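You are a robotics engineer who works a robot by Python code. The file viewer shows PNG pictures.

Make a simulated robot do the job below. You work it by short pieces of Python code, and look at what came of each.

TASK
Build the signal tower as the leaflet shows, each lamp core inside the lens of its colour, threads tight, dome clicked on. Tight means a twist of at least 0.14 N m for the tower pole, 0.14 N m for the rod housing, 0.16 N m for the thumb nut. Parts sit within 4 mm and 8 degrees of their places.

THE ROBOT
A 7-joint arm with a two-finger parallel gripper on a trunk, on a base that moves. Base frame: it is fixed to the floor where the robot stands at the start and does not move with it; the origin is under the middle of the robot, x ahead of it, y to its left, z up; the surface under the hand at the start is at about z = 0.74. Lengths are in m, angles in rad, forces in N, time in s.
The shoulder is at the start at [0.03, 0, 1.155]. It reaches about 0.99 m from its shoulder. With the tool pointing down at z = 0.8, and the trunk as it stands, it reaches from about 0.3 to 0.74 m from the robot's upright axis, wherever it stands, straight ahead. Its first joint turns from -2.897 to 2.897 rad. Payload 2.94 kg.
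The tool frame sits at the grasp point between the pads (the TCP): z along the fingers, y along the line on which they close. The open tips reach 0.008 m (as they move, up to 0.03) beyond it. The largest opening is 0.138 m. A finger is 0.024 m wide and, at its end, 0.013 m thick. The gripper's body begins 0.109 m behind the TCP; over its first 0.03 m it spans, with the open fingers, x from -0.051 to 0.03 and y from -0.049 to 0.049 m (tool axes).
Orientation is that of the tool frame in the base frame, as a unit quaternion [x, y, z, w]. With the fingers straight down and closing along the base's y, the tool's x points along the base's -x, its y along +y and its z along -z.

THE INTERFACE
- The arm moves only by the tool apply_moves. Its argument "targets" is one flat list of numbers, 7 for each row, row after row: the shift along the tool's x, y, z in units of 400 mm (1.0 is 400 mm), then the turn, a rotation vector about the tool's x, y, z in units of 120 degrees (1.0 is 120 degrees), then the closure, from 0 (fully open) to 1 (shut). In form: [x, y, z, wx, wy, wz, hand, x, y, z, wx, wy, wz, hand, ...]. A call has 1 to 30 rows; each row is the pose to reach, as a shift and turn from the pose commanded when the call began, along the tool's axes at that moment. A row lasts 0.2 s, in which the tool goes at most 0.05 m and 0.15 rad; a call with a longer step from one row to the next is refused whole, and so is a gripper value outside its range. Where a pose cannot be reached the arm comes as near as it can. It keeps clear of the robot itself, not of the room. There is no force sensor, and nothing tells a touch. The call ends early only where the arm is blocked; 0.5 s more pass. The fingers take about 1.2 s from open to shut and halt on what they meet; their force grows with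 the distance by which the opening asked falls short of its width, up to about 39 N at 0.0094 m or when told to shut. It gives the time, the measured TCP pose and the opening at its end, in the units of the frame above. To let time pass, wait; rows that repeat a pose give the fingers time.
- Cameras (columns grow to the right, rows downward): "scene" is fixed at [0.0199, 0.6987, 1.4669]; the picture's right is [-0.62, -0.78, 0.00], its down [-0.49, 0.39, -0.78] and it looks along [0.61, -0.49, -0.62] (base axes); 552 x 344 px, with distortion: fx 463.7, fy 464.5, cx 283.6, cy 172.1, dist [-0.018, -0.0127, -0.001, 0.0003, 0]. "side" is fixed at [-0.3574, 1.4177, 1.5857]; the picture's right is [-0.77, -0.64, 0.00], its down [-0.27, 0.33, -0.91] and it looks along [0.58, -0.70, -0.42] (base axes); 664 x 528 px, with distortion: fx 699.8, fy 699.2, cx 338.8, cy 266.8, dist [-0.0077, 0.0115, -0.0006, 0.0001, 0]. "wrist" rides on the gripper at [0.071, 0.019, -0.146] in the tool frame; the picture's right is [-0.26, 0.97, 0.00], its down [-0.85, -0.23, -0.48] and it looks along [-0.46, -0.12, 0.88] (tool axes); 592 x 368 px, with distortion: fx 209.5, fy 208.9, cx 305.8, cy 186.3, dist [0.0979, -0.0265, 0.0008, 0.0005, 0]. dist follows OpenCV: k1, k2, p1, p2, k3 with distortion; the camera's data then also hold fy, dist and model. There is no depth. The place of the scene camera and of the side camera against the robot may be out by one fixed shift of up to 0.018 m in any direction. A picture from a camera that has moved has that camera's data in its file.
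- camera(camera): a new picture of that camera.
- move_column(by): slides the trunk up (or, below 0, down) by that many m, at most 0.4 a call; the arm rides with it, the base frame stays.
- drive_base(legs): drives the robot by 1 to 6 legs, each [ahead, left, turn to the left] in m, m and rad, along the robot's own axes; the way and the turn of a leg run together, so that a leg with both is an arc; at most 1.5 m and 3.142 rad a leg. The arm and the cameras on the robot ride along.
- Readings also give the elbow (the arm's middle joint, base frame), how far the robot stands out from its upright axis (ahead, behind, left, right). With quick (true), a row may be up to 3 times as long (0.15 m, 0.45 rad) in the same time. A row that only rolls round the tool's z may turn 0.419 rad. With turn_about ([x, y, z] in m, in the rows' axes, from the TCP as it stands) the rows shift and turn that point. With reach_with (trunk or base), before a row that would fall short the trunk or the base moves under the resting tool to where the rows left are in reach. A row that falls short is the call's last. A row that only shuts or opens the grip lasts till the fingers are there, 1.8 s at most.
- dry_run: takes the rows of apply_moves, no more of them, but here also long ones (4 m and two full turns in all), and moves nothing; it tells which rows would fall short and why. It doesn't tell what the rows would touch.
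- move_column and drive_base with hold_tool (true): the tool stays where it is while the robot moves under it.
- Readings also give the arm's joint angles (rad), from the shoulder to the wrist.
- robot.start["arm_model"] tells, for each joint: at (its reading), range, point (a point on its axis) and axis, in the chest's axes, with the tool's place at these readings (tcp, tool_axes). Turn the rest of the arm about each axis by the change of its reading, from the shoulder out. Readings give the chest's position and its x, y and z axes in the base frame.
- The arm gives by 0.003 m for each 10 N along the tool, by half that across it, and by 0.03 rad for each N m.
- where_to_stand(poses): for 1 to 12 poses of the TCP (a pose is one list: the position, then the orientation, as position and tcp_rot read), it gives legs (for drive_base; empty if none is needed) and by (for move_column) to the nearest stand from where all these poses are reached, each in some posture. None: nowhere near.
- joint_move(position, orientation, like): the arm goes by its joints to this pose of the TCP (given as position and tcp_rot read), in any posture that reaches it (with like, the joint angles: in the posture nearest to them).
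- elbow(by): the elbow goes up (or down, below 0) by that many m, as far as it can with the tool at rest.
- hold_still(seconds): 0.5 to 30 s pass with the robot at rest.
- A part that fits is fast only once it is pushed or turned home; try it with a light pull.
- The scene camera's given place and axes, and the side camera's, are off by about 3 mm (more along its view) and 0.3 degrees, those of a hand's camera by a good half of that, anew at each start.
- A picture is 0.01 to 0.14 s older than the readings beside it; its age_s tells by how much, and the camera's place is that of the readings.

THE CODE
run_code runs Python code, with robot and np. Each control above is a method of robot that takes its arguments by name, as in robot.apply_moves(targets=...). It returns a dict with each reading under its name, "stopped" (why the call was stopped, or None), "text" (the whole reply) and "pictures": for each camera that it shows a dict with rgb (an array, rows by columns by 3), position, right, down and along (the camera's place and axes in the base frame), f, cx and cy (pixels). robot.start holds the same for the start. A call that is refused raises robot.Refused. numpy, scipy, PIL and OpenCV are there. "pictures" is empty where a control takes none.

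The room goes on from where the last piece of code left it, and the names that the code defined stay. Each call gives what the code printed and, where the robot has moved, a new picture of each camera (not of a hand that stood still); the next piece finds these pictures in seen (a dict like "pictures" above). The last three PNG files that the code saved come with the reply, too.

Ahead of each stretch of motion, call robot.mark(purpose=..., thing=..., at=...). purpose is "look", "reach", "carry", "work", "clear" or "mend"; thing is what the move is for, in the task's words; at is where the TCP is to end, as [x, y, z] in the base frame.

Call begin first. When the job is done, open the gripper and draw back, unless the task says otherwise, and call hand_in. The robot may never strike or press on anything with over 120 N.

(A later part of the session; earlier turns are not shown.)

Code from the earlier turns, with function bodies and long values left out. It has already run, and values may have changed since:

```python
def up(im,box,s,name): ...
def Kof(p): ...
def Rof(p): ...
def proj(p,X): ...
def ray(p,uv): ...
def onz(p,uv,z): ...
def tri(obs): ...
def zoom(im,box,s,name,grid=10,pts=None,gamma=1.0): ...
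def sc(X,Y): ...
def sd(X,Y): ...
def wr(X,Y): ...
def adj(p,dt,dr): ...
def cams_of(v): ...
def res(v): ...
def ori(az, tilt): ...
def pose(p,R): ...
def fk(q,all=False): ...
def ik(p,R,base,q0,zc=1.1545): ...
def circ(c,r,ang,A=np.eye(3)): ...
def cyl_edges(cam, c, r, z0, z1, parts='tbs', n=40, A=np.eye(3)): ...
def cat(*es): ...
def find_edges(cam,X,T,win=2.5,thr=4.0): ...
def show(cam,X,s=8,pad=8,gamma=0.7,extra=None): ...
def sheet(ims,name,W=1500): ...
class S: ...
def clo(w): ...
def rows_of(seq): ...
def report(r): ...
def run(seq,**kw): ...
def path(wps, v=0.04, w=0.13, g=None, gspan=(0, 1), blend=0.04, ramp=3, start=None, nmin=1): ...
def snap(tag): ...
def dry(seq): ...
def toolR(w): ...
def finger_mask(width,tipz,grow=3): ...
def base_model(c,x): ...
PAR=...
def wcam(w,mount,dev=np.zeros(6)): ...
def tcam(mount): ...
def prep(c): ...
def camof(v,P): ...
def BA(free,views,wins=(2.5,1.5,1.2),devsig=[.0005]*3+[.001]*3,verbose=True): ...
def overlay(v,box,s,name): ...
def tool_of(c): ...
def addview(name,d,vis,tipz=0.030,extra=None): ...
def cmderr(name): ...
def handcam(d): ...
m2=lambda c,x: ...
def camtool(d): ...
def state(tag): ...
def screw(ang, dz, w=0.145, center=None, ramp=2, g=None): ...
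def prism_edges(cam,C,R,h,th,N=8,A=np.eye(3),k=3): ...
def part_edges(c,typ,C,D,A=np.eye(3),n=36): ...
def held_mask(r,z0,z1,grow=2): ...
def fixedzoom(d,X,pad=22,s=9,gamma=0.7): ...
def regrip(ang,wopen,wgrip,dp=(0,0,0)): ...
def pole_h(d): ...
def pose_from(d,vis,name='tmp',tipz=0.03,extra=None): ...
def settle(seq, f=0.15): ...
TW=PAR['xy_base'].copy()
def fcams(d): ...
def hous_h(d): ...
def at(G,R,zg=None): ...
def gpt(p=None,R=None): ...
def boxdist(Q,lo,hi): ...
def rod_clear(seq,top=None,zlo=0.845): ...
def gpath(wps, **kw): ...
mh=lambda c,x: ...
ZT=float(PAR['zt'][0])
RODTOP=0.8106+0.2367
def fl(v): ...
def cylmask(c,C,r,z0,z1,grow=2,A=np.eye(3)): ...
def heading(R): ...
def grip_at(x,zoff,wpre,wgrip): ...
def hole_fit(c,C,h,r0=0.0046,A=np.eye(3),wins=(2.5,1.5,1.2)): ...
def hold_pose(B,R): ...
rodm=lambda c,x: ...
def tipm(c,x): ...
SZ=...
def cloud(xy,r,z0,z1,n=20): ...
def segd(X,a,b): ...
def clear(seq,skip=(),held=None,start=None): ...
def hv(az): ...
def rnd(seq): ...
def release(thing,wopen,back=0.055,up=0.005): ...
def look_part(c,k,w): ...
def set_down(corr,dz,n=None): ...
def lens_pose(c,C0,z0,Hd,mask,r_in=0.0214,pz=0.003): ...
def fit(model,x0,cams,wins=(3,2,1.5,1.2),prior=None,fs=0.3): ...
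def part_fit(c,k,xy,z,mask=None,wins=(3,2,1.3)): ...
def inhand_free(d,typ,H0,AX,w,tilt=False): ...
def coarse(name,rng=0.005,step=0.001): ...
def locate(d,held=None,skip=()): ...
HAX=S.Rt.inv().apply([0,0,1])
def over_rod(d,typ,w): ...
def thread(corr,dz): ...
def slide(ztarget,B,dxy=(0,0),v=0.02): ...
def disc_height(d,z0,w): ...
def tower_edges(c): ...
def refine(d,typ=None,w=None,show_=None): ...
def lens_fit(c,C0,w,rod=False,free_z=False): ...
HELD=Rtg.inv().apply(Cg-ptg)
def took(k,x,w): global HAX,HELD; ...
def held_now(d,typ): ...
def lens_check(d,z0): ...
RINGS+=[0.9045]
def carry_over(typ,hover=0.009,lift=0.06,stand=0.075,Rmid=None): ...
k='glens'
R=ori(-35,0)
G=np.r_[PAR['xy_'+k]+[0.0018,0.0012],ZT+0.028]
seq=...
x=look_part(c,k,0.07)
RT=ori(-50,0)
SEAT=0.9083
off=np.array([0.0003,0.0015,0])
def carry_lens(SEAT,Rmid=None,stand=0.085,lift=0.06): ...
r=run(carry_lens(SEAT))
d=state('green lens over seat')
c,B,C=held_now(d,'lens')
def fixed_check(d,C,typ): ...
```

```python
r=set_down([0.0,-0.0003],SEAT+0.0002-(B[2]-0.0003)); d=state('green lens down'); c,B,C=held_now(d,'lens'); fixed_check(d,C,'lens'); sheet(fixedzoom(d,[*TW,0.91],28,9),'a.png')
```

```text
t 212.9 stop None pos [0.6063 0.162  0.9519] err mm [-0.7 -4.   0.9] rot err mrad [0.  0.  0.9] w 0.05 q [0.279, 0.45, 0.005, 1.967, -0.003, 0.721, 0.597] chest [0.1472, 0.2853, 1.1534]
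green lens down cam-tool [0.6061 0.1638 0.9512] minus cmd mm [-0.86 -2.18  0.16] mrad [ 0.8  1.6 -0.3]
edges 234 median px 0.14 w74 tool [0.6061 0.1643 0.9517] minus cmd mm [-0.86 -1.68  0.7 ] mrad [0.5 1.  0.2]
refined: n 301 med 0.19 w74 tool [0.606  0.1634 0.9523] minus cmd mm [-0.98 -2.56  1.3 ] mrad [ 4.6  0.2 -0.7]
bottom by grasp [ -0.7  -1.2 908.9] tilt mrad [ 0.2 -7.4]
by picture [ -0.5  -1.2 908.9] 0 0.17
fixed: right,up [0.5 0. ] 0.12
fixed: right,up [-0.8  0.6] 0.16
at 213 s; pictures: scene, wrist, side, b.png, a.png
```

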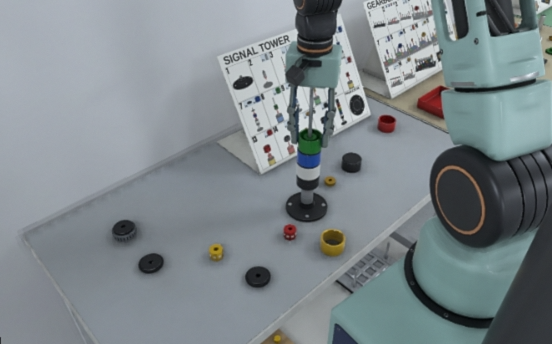

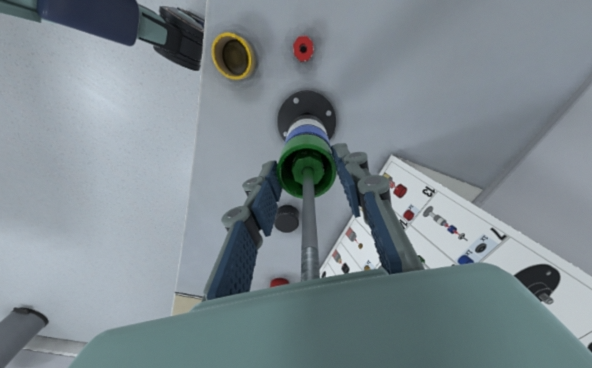

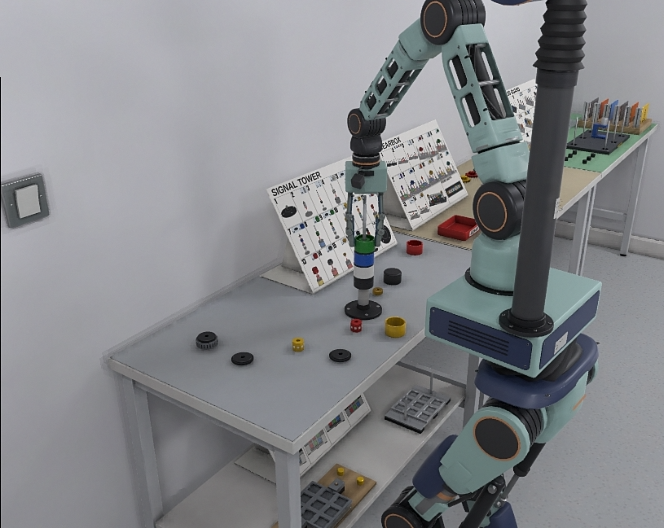

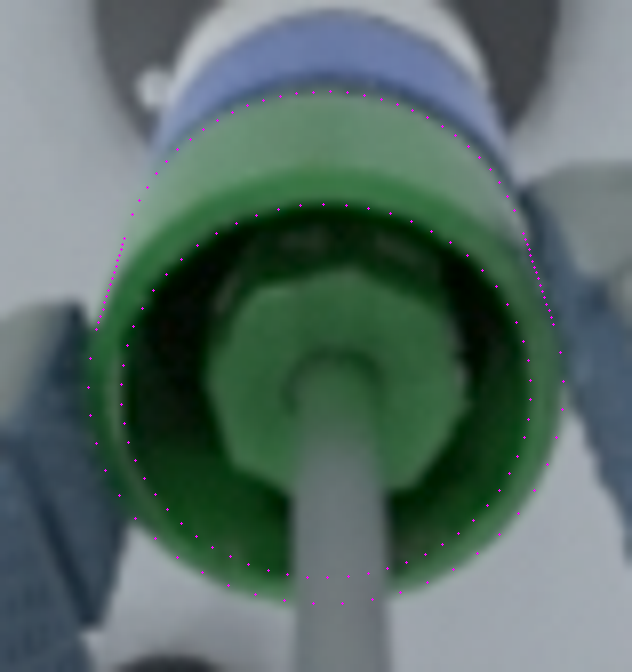

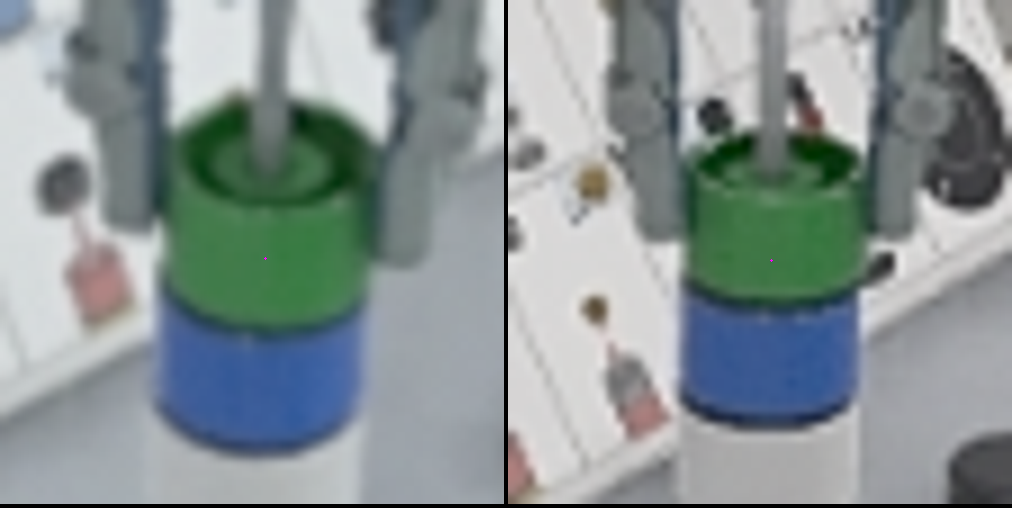

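```python
r=release('green lens',0.066,back=0.065,up=0.022); d=state('green lens released'); S.top=0.9383; S.core=0; RINGS+=[0.9083]; TOPF=(0.0247,0.9383)
lens_check(d,SEAT)
k='d3'; R=ori(-40,0); G=np.r_[PAR['xy_'+k]+[0.001,0.001],ZT+0.0175]
seq=settle(gpath([(np.array([0.575,0.30,0.945]),ori(-48,0)),(G+[-0.004,-0.012,0.065],R),(G,R)],v=0.045,g=clo(0.066),gspan=(0.2,0.7),blend=0.035),0.1)
clear(seq,skip=[k]); dry(seq)
```

```text
t 214.7 stop None pos [0.564  0.2143 0.9724] err mm [-1.2 -1.5 -0.6] rot err mrad [-0.8 -1.8  0.9] w 0.0658 q [0.194, 0.297, 0.017, 2.135, -0.009, 0.709, 0.7] chest [0.1471, 0.2853, 1.1534]
green lens released cam-tool [0.5643 0.2161 0.9738] minus cmd mm [-0.94  0.37  0.73] mrad [ 0.7 -0.5  1.8]
edges 234 median px 0.18 w75 tool [0.5644 0.2154 0.9739] minus cmd mm [-0.8  -0.32  0.87] mrad [ 0.  -0.8  1.2]
refined: n 349 med 0.2 w75 tool [0.5641 0.2152 0.975 ] minus cmd mm [-1.1  -0.56  1.93] mrad [ 2.1 -1.6  0.4]
lens dx dy dz mm, tilt mrad [-0.3 -1.1  0.3  3.5 -7.6] 0.28
rows 13 clear mm: []
every row is in reach
at 215 s; pictures: scene, wrist, side, a.png
```

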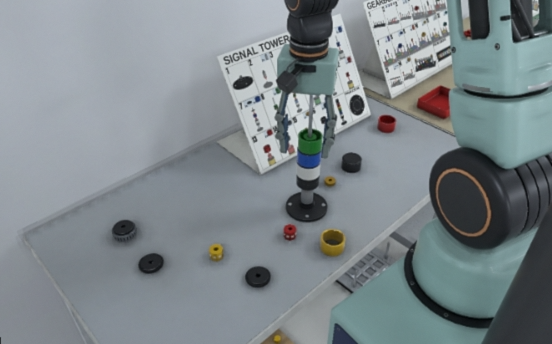

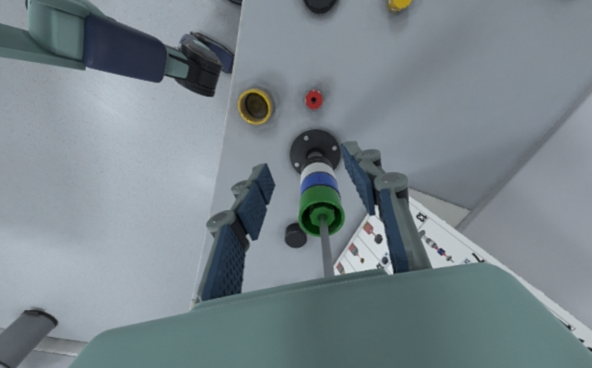

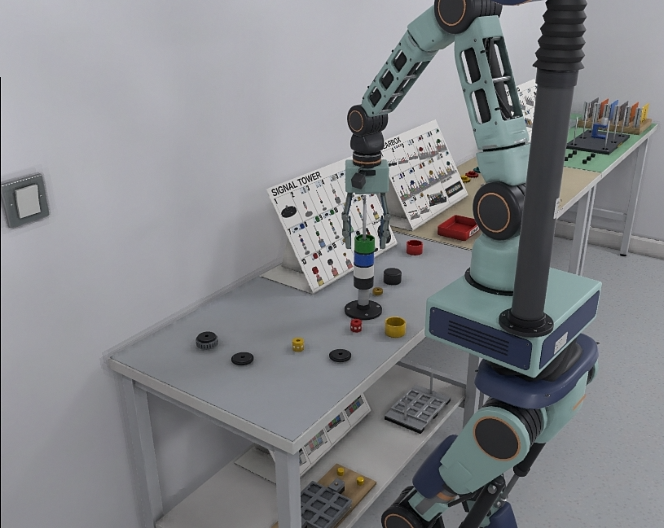

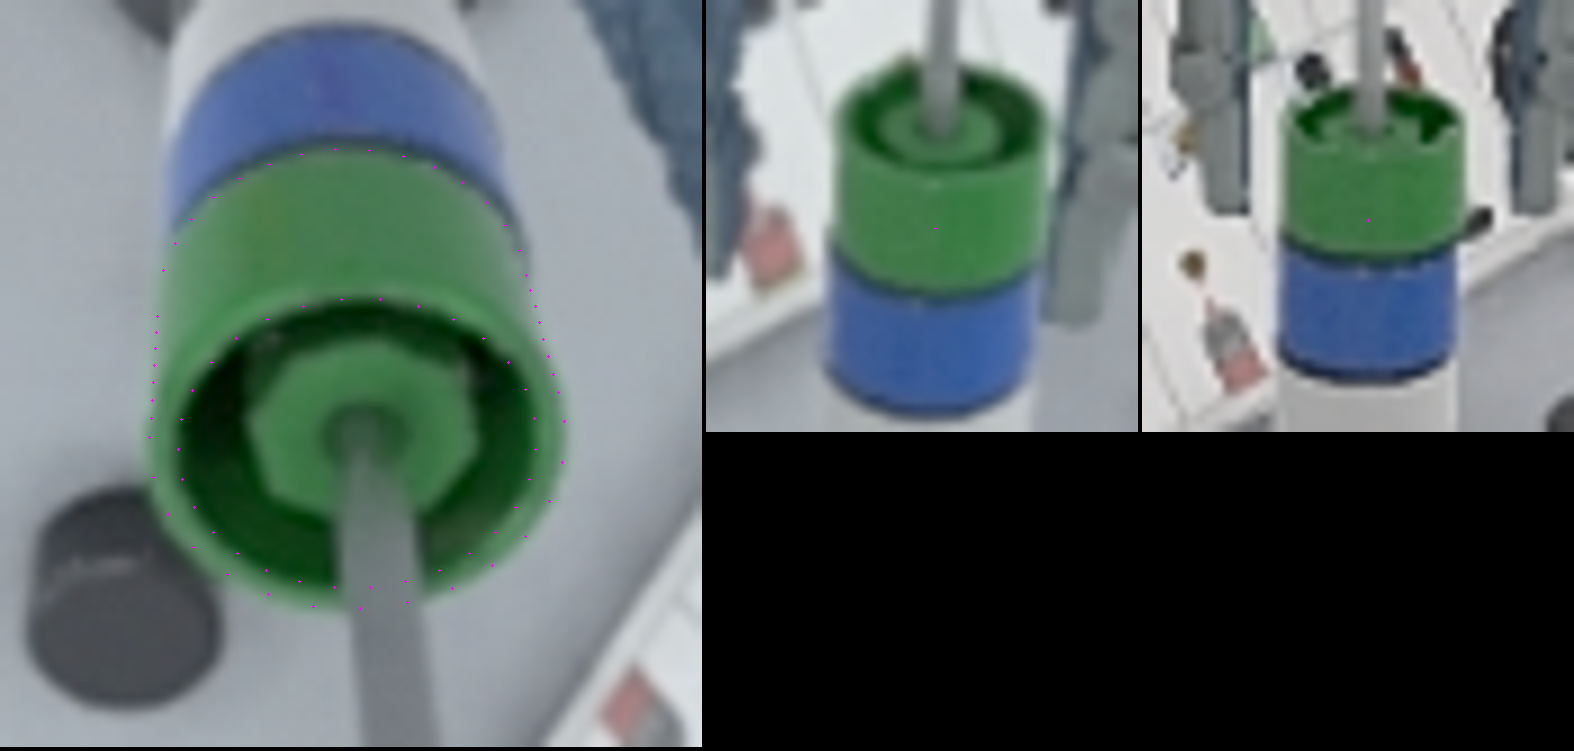

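```python
robot.mark(purpose='reach',thing='separator disc',at=fl(at(G,R)))
r=run(seq); d=state('at disc 3'); c=locate(d); x=look_part(c,k,0.066)
```

```text
t 217.7 stop None pos [0.6719 0.5197 0.7695] err mm [-2.1 -2.6 -0.6] rot err mrad [-5.6  2.1 -4.2] w 0.0658 q [-0.4, 1.023, 0.07, 1.527, -0.11, 0.599, 1.225] chest [0.1473, 0.2836, 1.1531]
at disc 3 cam-tool [0.6745 0.5221 0.7694] minus cmd mm [ 0.48 -0.26 -0.66] mrad [-3.   1.4 -3.5]
edges 184 median px 0.18 w76 tool [0.6727 0.5223 0.7694] minus cmd mm [-1.25 -0.02 -0.69] mrad [-2.8  2.2 -2.4]
vs map mm [ 0.1 -0. ] 0.14
part - G (fwd,left,up) mm [  0.9  -0.5 -16.8]
at 218 s; pictures: scene, wrist, side, b.png
```

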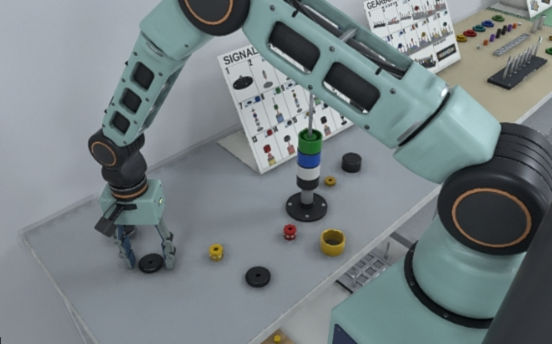

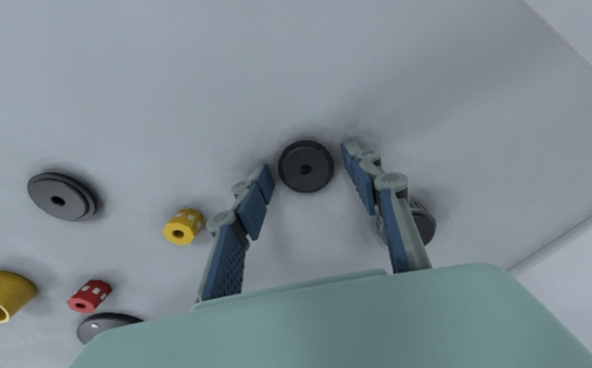

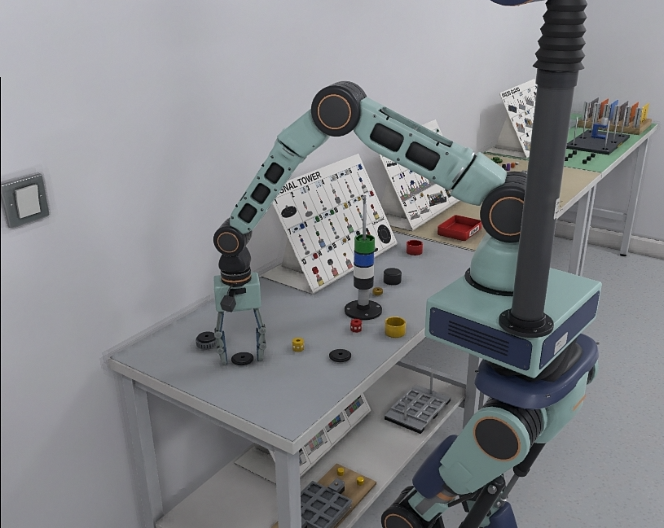

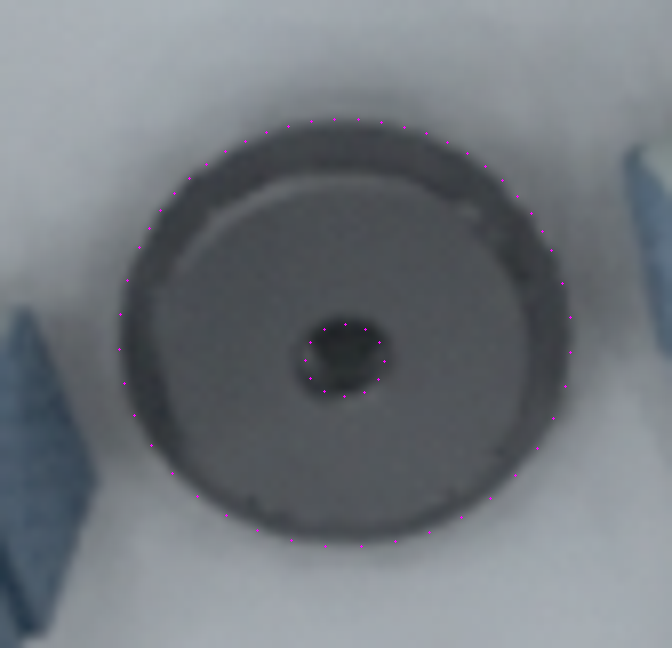

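```python
import inspect
r=run([(S.p,S.R,clo(0.044))]); d=took(k,x,0.0493)
RT=ori(-50,0); off=np.array([0.0008,0.0008,0]); seq=carry_over('disc'); dry(seq)
```

```text
t 218.5 stop None pos [0.6722 0.5198 0.7695] err mm [-1.8 -2.5 -0.6] rot err mrad [-4.4 -0.5 -2.3] w 0.0501 q [-0.4, 1.021, 0.07, 1.529, -0.11, 0.597, 1.225] chest [0.1471, 0.2836, 1.1531]
d3 gripped cam-tool [0.6726 0.5216 0.771 ] minus cmd mm [-1.34 -0.73  0.87] mrad [-1.8  1.3 -2.5]
edges 135 median px 0.19 w77 tool [0.6732 0.5227 0.7702] minus cmd mm [-0.8   0.38  0.09] mrad [-0.5  0.2 -3.3]
part - G (fwd,left,up) mm [  0.7  -0.4 -17.6] r 0.0047 0.23
rows 16 clear mm: [('rod', 'held', np.float64(9.0), 16.0), ('rod', 'fing', np.float64(21.5), 16.0)]
every row is in reach
at 219 s; pictures: scene, wrist, side, b.png
```

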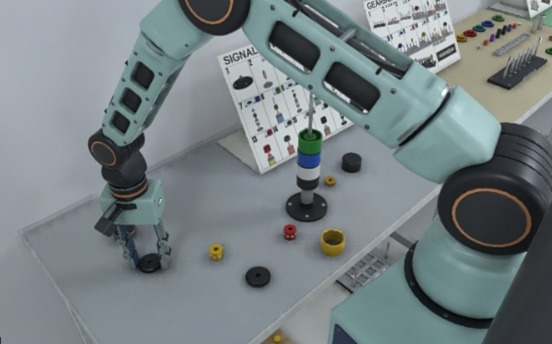

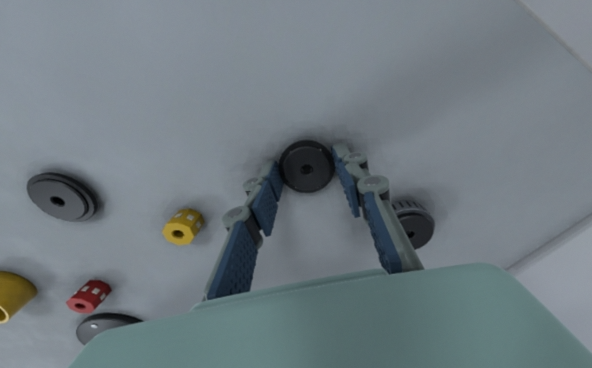

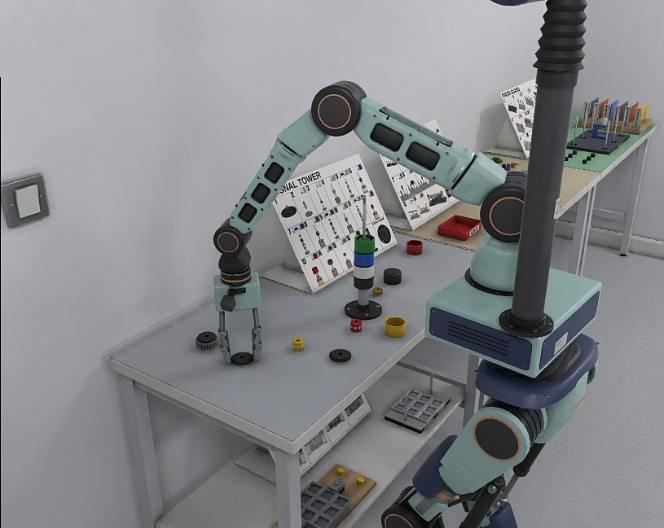

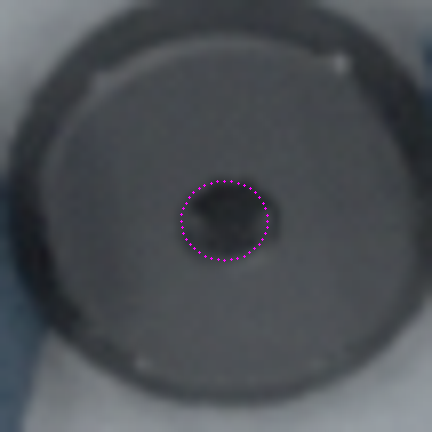

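```python
robot.mark(purpose='carry',thing='disc for the green lens',at=fl(hold_pose([*TW,0.9353],RT)))
r=run(seq); d=state('d3 over rod'); c,B,C,xr=over_rod(d,'disc',0.0493)
```

```text
t 222.2 stop None pos [0.6047 0.1635 1.0891] err mm [-2.7 -3.1  0.2] rot err mrad [-2.7 -1.   0.9] w 0.0501 q [0.227, 0.243, -0.047, 1.819, 0.009, 1.079, 0.59] chest [0.1476, 0.2839, 1.1555]
d3 over rod cam-tool [0.6068 0.1661 1.0893] minus cmd mm [-0.63 -0.43  0.4 ] mrad [-4.2  0.   2.1]
edges 216 median px 0.18 w78 tool [0.6063 0.1659 1.0899] minus cmd mm [-1.14 -0.7   1.04] mrad [-4.7  0.3  1.4]
refined: n 300 med 0.24 w78 tool [0.606  0.1651 1.0906] minus cmd mm [-1.46 -1.42  1.72] mrad [-2.6 -0.4  0.8]
bottom by grasp [  -0.6   -0.7 1058. ] tilt mrad [-0.7  2.2]
by picture [  -0.1   -0.5 1058. ] 0.0046 0.11
numpy/_core/fromnumeric.py:3860: RuntimeWarning: Mean of empty slice.
  return _methods._mean(a, axis=axis, dtype=dtype,
numpy/_core/_methods.py:144: RuntimeWarning: invalid value encountered in scalar divide
  ret = ret.dtype.type(ret / rcount)
rod [0. 0.] nan 0 free in-hand (array([ 0.82,  0.21, -0.45, 31.78]), 0.1)
at 222 s; pictures: scene, wrist, side, b.png, a.png
```

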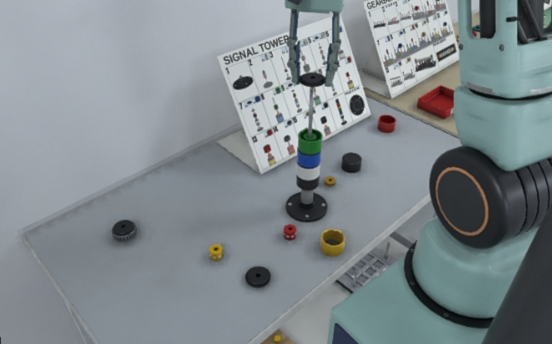

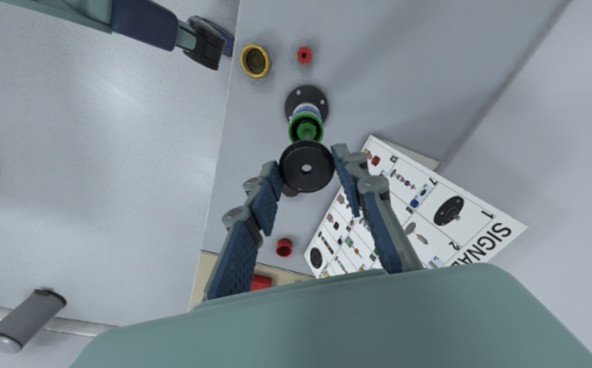

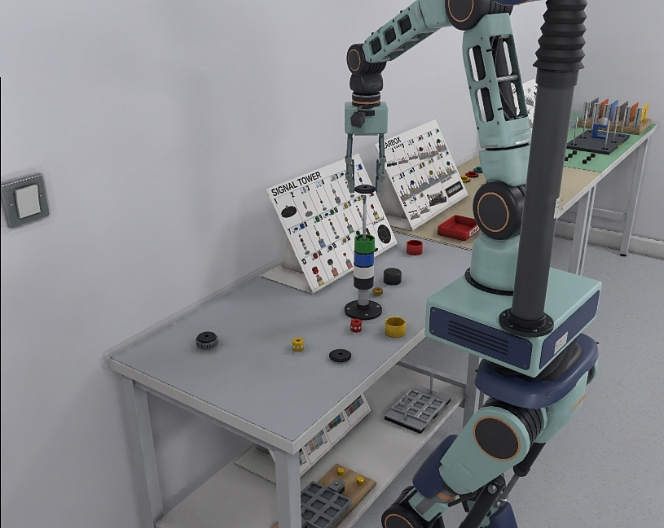

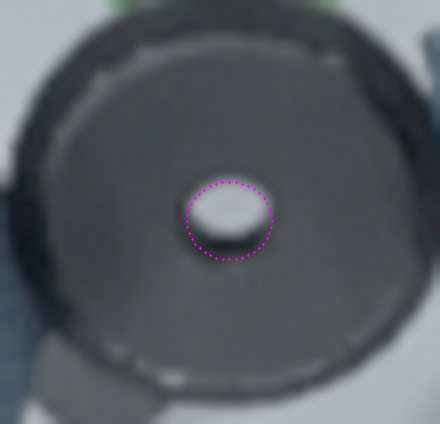

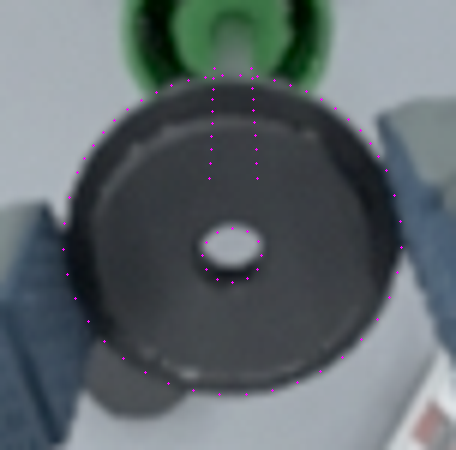

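```python
r=thread([0.0003,0.0007],-0.017); d=state('d3 on rod'); c,B,C,xr=over_rod(d,'disc',0.0493); sheet(fixedzoom(d,[*TW,RODTOP-0.005],24,9),'c.png')
```

```text
t 223.5 stop None pos [0.6061 0.1643 1.0717] err mm [-1.6 -3.  -0.2] rot err mrad [-2.7 -1.   0.9] w 0.0501 q [0.229, 0.265, -0.047, 1.841, 0.01, 1.033, 0.588] chest [0.1475, 0.2839, 1.1555]
d3 on rod cam-tool [0.6075 0.1657 1.0738] minus cmd mm [-0.26 -1.51  1.91] mrad [-3.7 -1.4 -0. ]
edges 219 median px 0.16 w79 tool [0.607  0.1654 1.0728] minus cmd mm [-0.77 -1.89  0.96] mrad [-4.  -1.1  0.6]
refined: n 298 med 0.21 w79 tool [0.6083 0.1647 1.0738] minus cmd mm [ 0.52 -2.6   1.93] mrad [-1.7  2.5  0.6]
bottom by grasp [   1.5   -1.2 1041.2] tilt mrad [2.2 1.2]
by picture [   1.4   -1.7 1041.2] 0.0047 0.16
rod [0. 0.] nan 0 free in-hand (array([ 0.83,  0.22, -0.4 , 38.23]), 0.11)
at 224 s; pictures: scene, wrist, side, b.png, a.png, c.png
```

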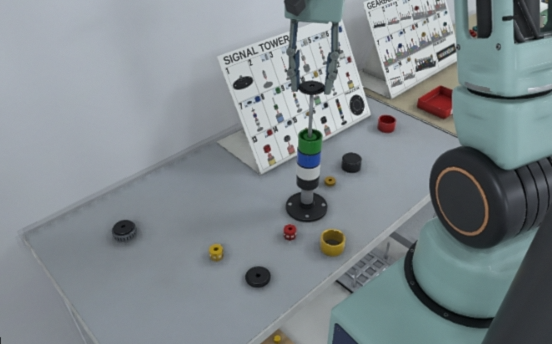

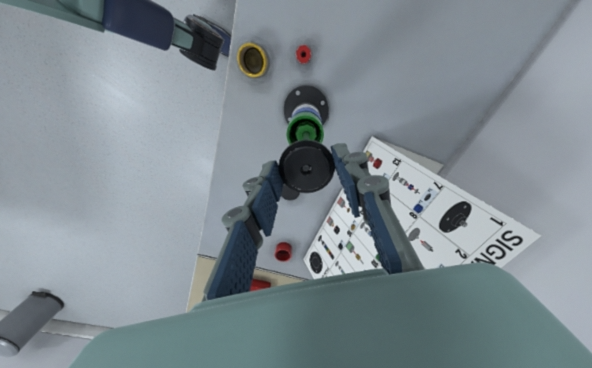

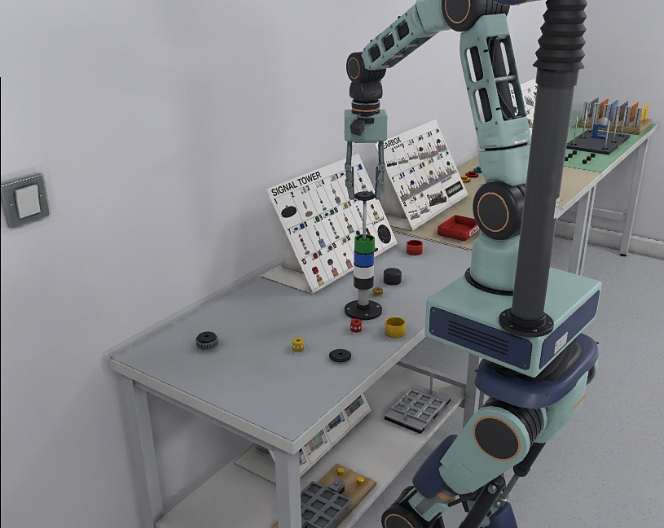

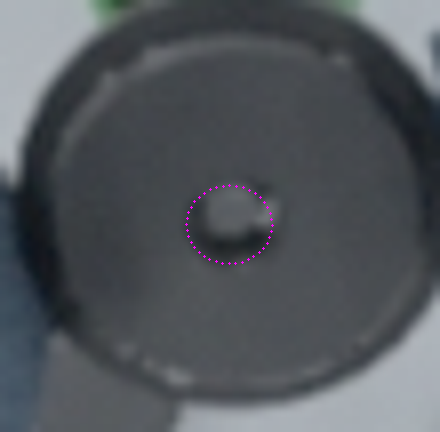

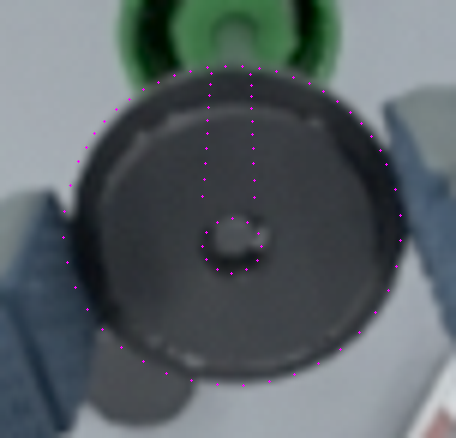

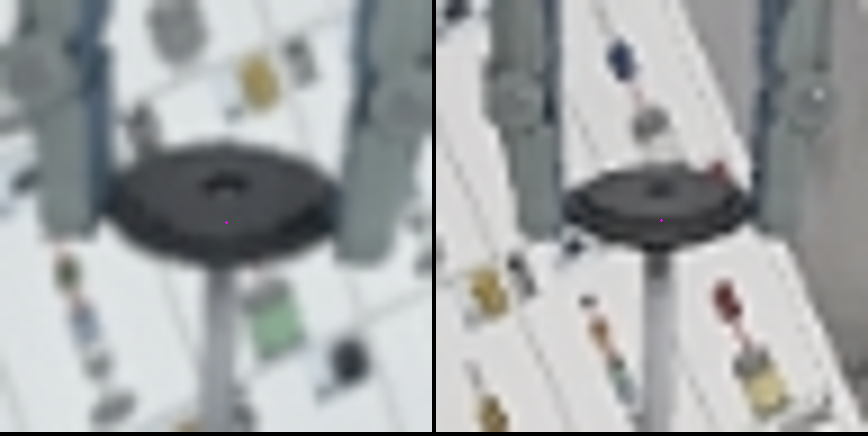

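```python
Bq=B.copy(); Bq[2]=1.0402
r=slide(0.9353+0.0012,Bq); d=state('d3 down'); c,B,C=held_now(d,'disc'); print(inhand_free(d,'disc',HELD,HAX,0.0493,True)); xx=disc_height(d,0.936,0.0493)
```

```text
t 225.8 stop None pos [0.6058 0.1639 0.9693] err mm [-1.9 -3.4  1.1] rot err mrad [-5.4  2.5  0.9] w 0.0501 q [0.223, 0.419, -0.049, 1.953, 0.019, 0.77, 0.585] chest [0.1474, 0.2839, 1.1555]
d3 down cam-tool [0.6071 0.1671 0.9704] minus cmd mm [-0.6  -0.2   2.25] mrad [-4.5  2.2  1.3]
edges 236 median px 0.16 w80 tool [0.6072 0.1663 0.9703] minus cmd mm [-0.53 -0.97  2.08] mrad [-5.8  1.9  2.7]
refined: n 325 med 0.21 w80 tool [0.6069 0.1652 0.971 ] minus cmd mm [-0.81 -2.1   2.84] mrad [-1.1  0.5  1.8]
bottom by grasp [  0.3  -0.6 938.4] tilt mrad [0.2 0.6]
by picture [  1.3   1.1 938.4] 0.0042 0.07
(array([ -1.05,  -0.28,   2.38, -47.21]), 0.18)
edges 236 median px 0.16 w81 tool [0.6072 0.1663 0.9703] minus cmd mm [-0.53 -0.97  2.08] mrad [-5.8  1.9  2.7]
disc bottom, tilt [ 0.9363 -0.0513 -0.0515] 0.28 [0.0003 0.011  0.0171]
  fixed cam [0.9371] 0.36
  fixed cam [0.9357] 0.37
at 226 s; pictures: scene, wrist, side, b.png, a.png
```

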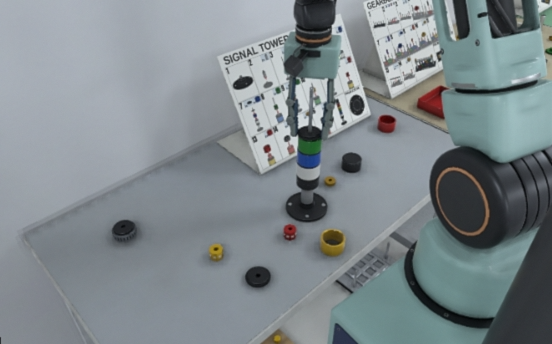

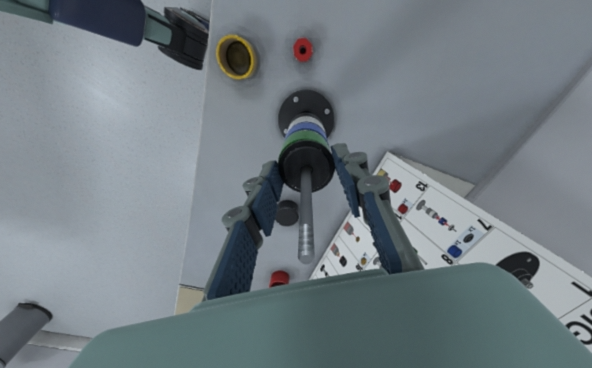

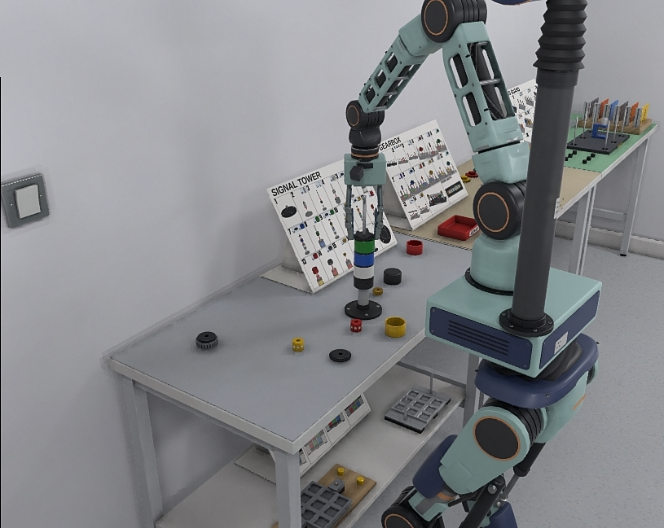

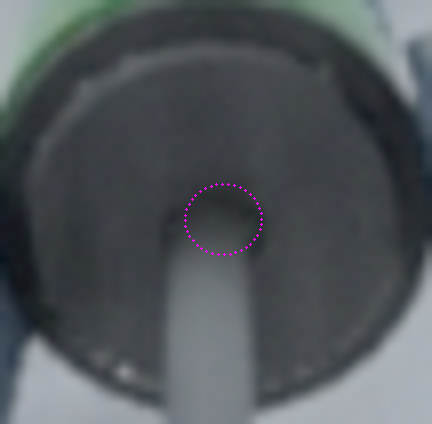

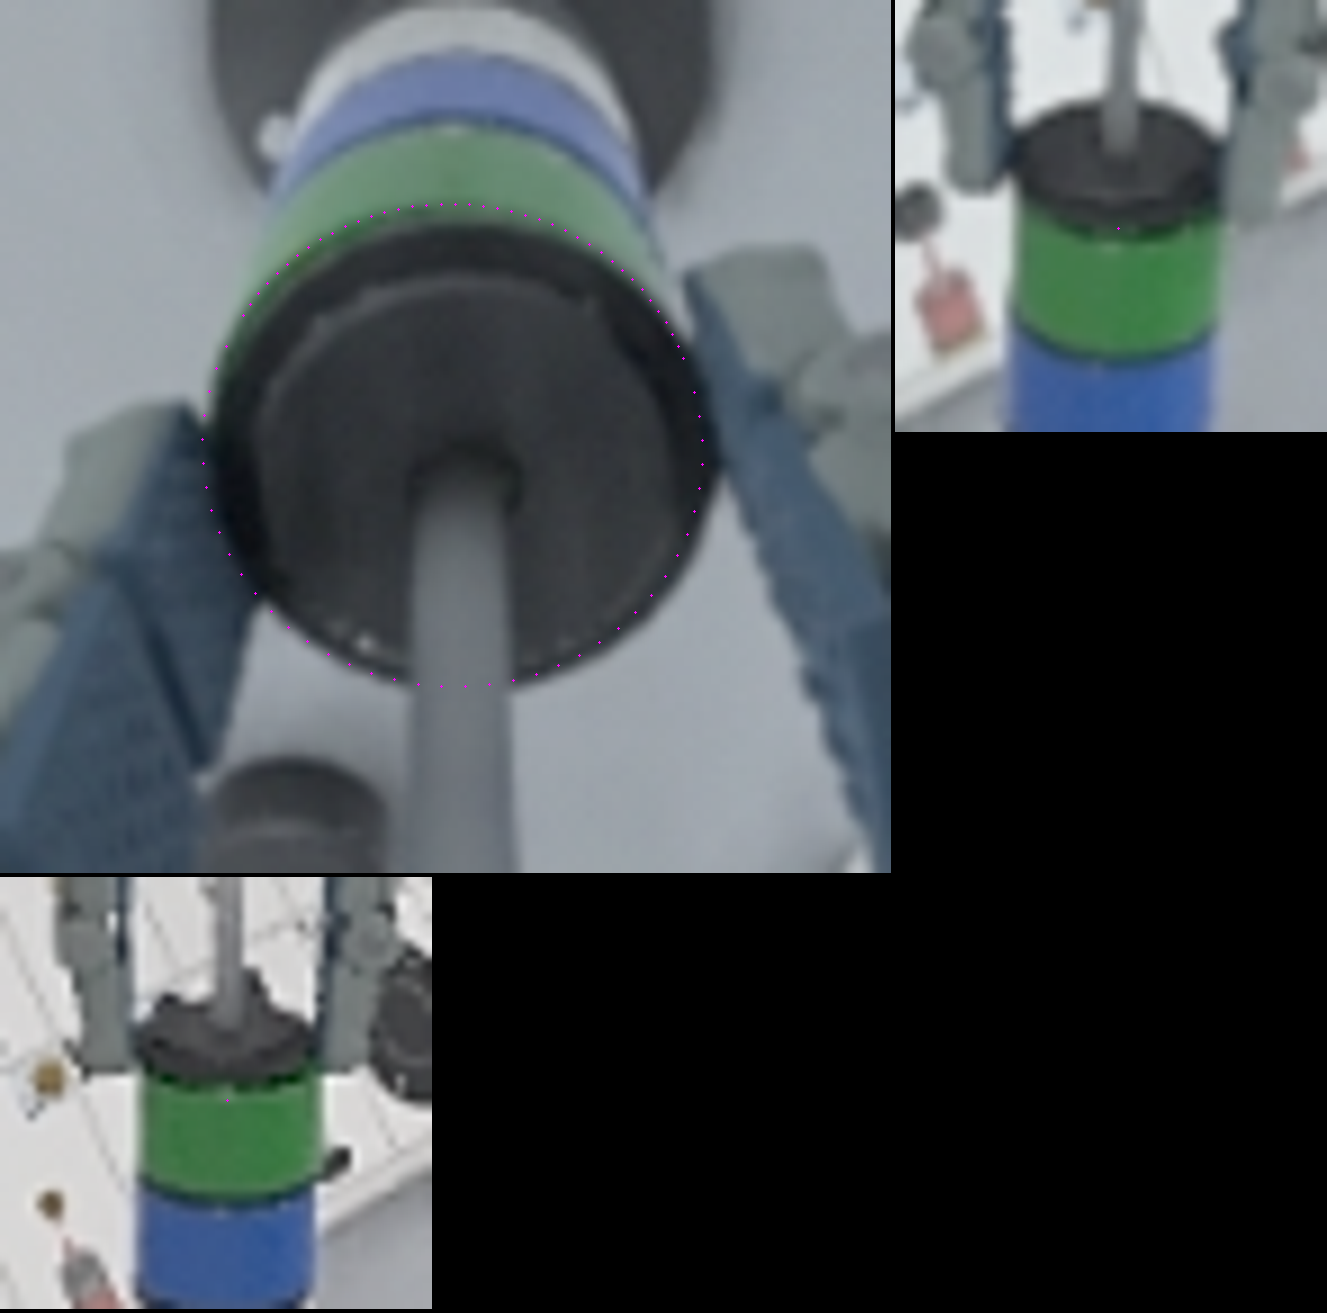

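```python
ims=[zoom(p['wrist']['rgb'],(270,130,345,205),8,None,10,None,0.55) for p in S.pics[-2:]]
sheet(ims,'a.png',1700)
ims=[]
for p in S.pics:
    if p['tag'].startswith('d4') or p['tag'].startswith('d1') or p['tag'].startswith('d3'): print(p['tag'],p['p'],p['r']['position'],p['r']['gripper_width'])
sheet(fixedzoom(d,[*TW,0.935],20,16,0.6),'b.png',1700)
```

```text
d1 gripped [0.6499 0.3387 0.7731] [0.6497, 0.3365, 0.7738] 0.0493
d1 gripped [0.6506 0.3377 0.7713] [0.6506, 0.3338, 0.7715] 0.0493
d4 gripped [0.805  0.4424 0.7718] [0.8027, 0.4387, 0.7732] 0.0499
d3 gripped [0.674  0.5223 0.7701] [0.6722, 0.5198, 0.7695] 0.0501
d3 over rod [0.6074 0.1666 1.0889] [0.6047, 0.1635, 1.0891] 0.0501
d3 on rod [0.6077 0.1673 1.0719] [0.6061, 0.1643, 1.0717] 0.0501
d3 down [0.6077 0.1673 0.9682] [0.6058, 0.1639, 0.9693] 0.0501
at 226 s; pictures: a.png, b.png
```

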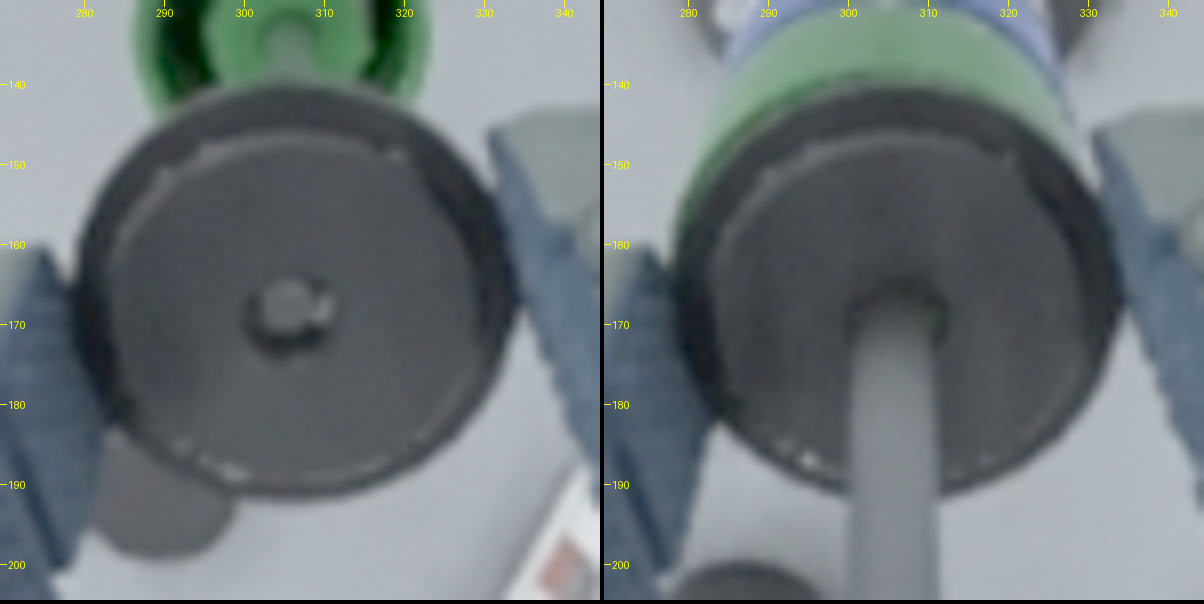

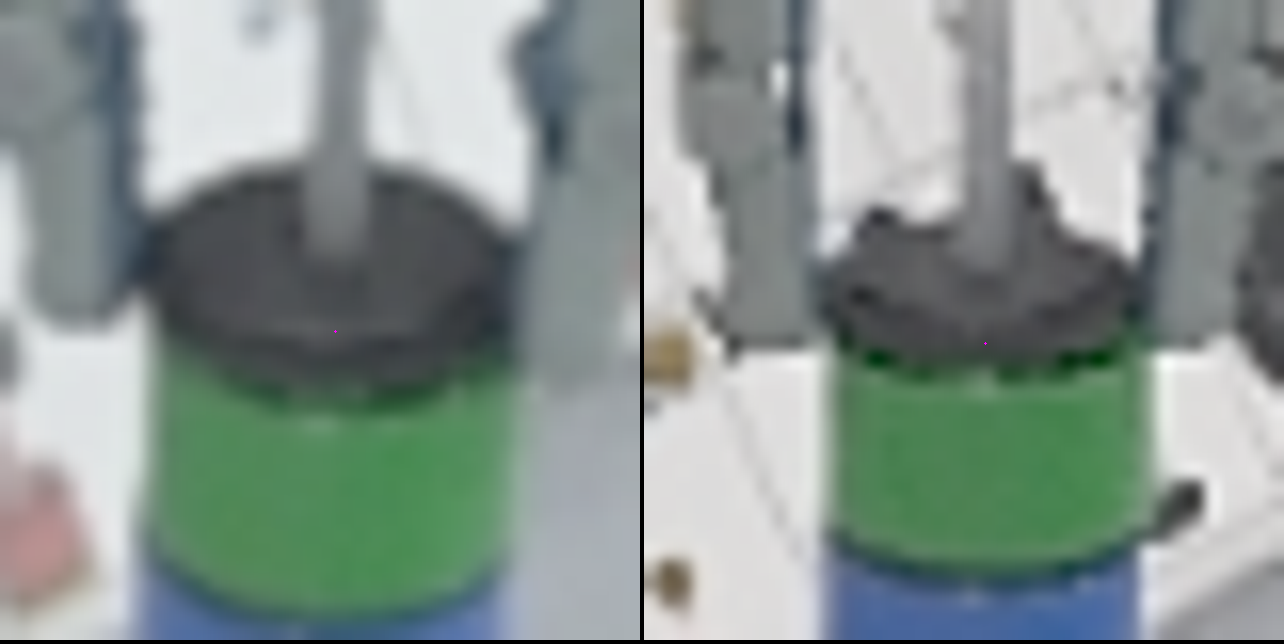

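```python
r=release('disc on the green lens',0.066,back=0.065,up=0.022); d=state('d3 released'); S.top=0.9447; xx=disc_height(d,0.9353,0.066)
```

```text
t 227.6 stop None pos [0.5647 0.2137 0.989 ] err mm [-1.3 -3.4 -1.2] rot err mrad [-6.3  0.7  0.9] w 0.0654 q [0.14, 0.269, -0.037, 2.117, 0.007, 0.754, 0.686] chest [0.1474, 0.2839, 1.1555]
d3 released cam-tool [0.5643 0.2165 0.9898] minus cmd mm [-1.63 -0.56 -0.41] mrad [-3.7  2.4  1.6]
edges 241 median px 0.14 w82 tool [0.5659 0.2153 0.9903] minus cmd mm [-0.02 -1.77  0.1 ] mrad [-4.9  1.1  1.9]
disc bottom, tilt [0.9366 0.0036 0.0234] 0.14 [0.0001 0.0066 0.007 ]
  fixed cam [0.9355] 0.29
  fixed cam [0.9353] 0.12
at 228 s; pictures: scene, wrist, side, a.png
```

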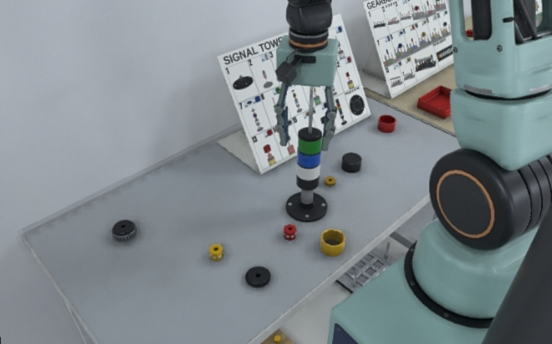

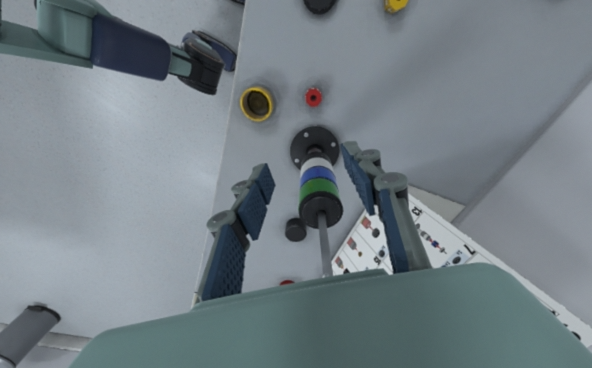

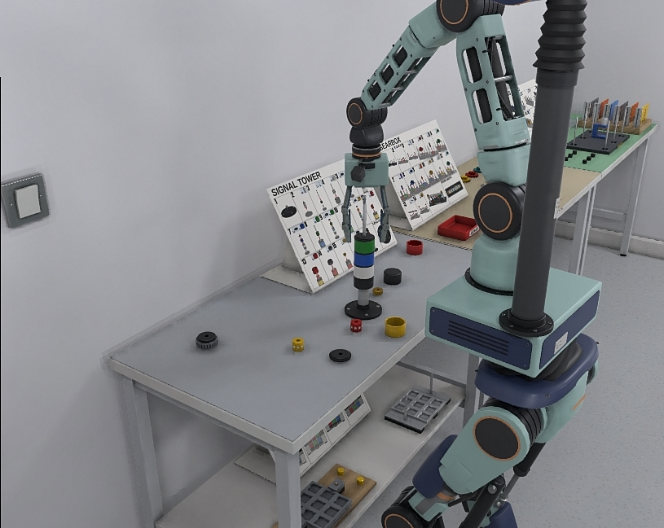

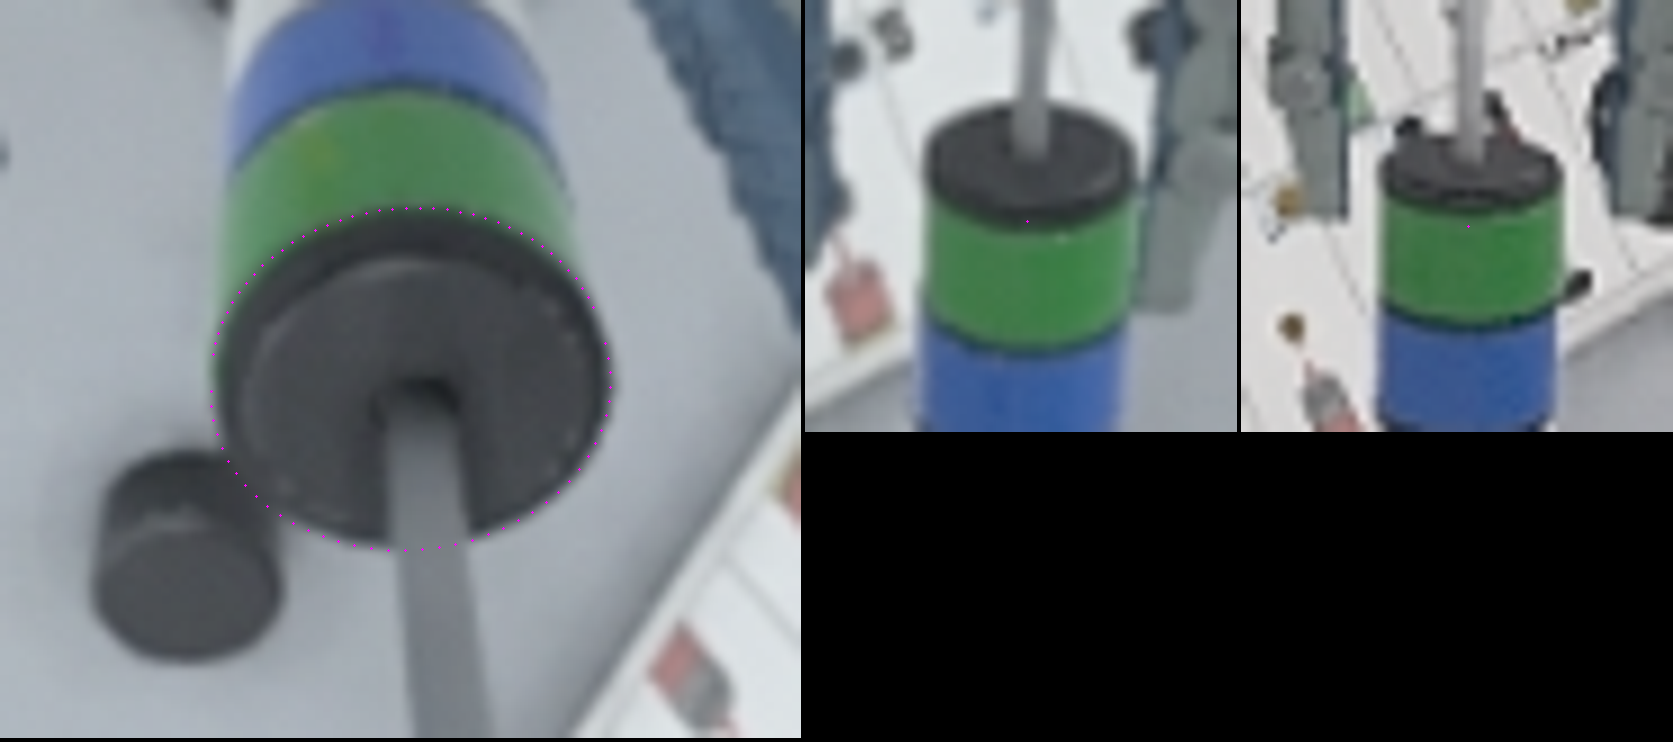

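```python
RINGS=[0.8403,0.8706,0.8746,0.9042,0.9083,0.9383]; TOPF=(0.0247,0.9423)
k='ycore'; R=ori(-48.6,0); G=np.r_[PAR['xy_'+k]+[0.0008,0.0008],ZT+0.0228]
seq=settle(gpath([(np.array([0.575,0.30,0.945]),R),(G+[0,0,0.065],R),(G,R)],v=0.045,g=clo(0.044),gspan=(0.2,0.7),blend=0.035),0.1)
clear(seq,skip=[k]); dry(seq)
robot.mark(purpose='reach',thing='yellow lamp core',at=fl(seq[-1][0]))
r=run(seq); d=state(k+' straddled'); c=locate(d,skip=[k]); x=look_part(c,k,0.044)
```

```text
rows 10 clear mm: []
every row is in reach
t 230.2 stop None pos [0.6081 0.4038 0.7754] err mm [-2.8 -2.5  0. ] rot err mrad [-0.8 -1.8 -3. ] w 0.0443 q [-0.272, 0.857, 0.003, 1.932, -0.009, 0.351, 1.129] chest [0.1475, 0.2839, 1.1555]
ycore straddled cam-tool [0.609  0.4059 0.7754] minus cmd mm [-1.9  -0.4   0.03] mrad [ 0.2 -0.8 -1.5]
edges 132 median px 0.15 w83 tool [0.609  0.407  0.7758] minus cmd mm [-1.88  0.73  0.41] mrad [-0.5 -0.9 -0.7]
vs map mm [0.4 0.2] 0.25
part - G (fwd,left,up) mm [  1.9   0.2 -23.2]
at 230 s; pictures: scene, wrist, side, b.png
```

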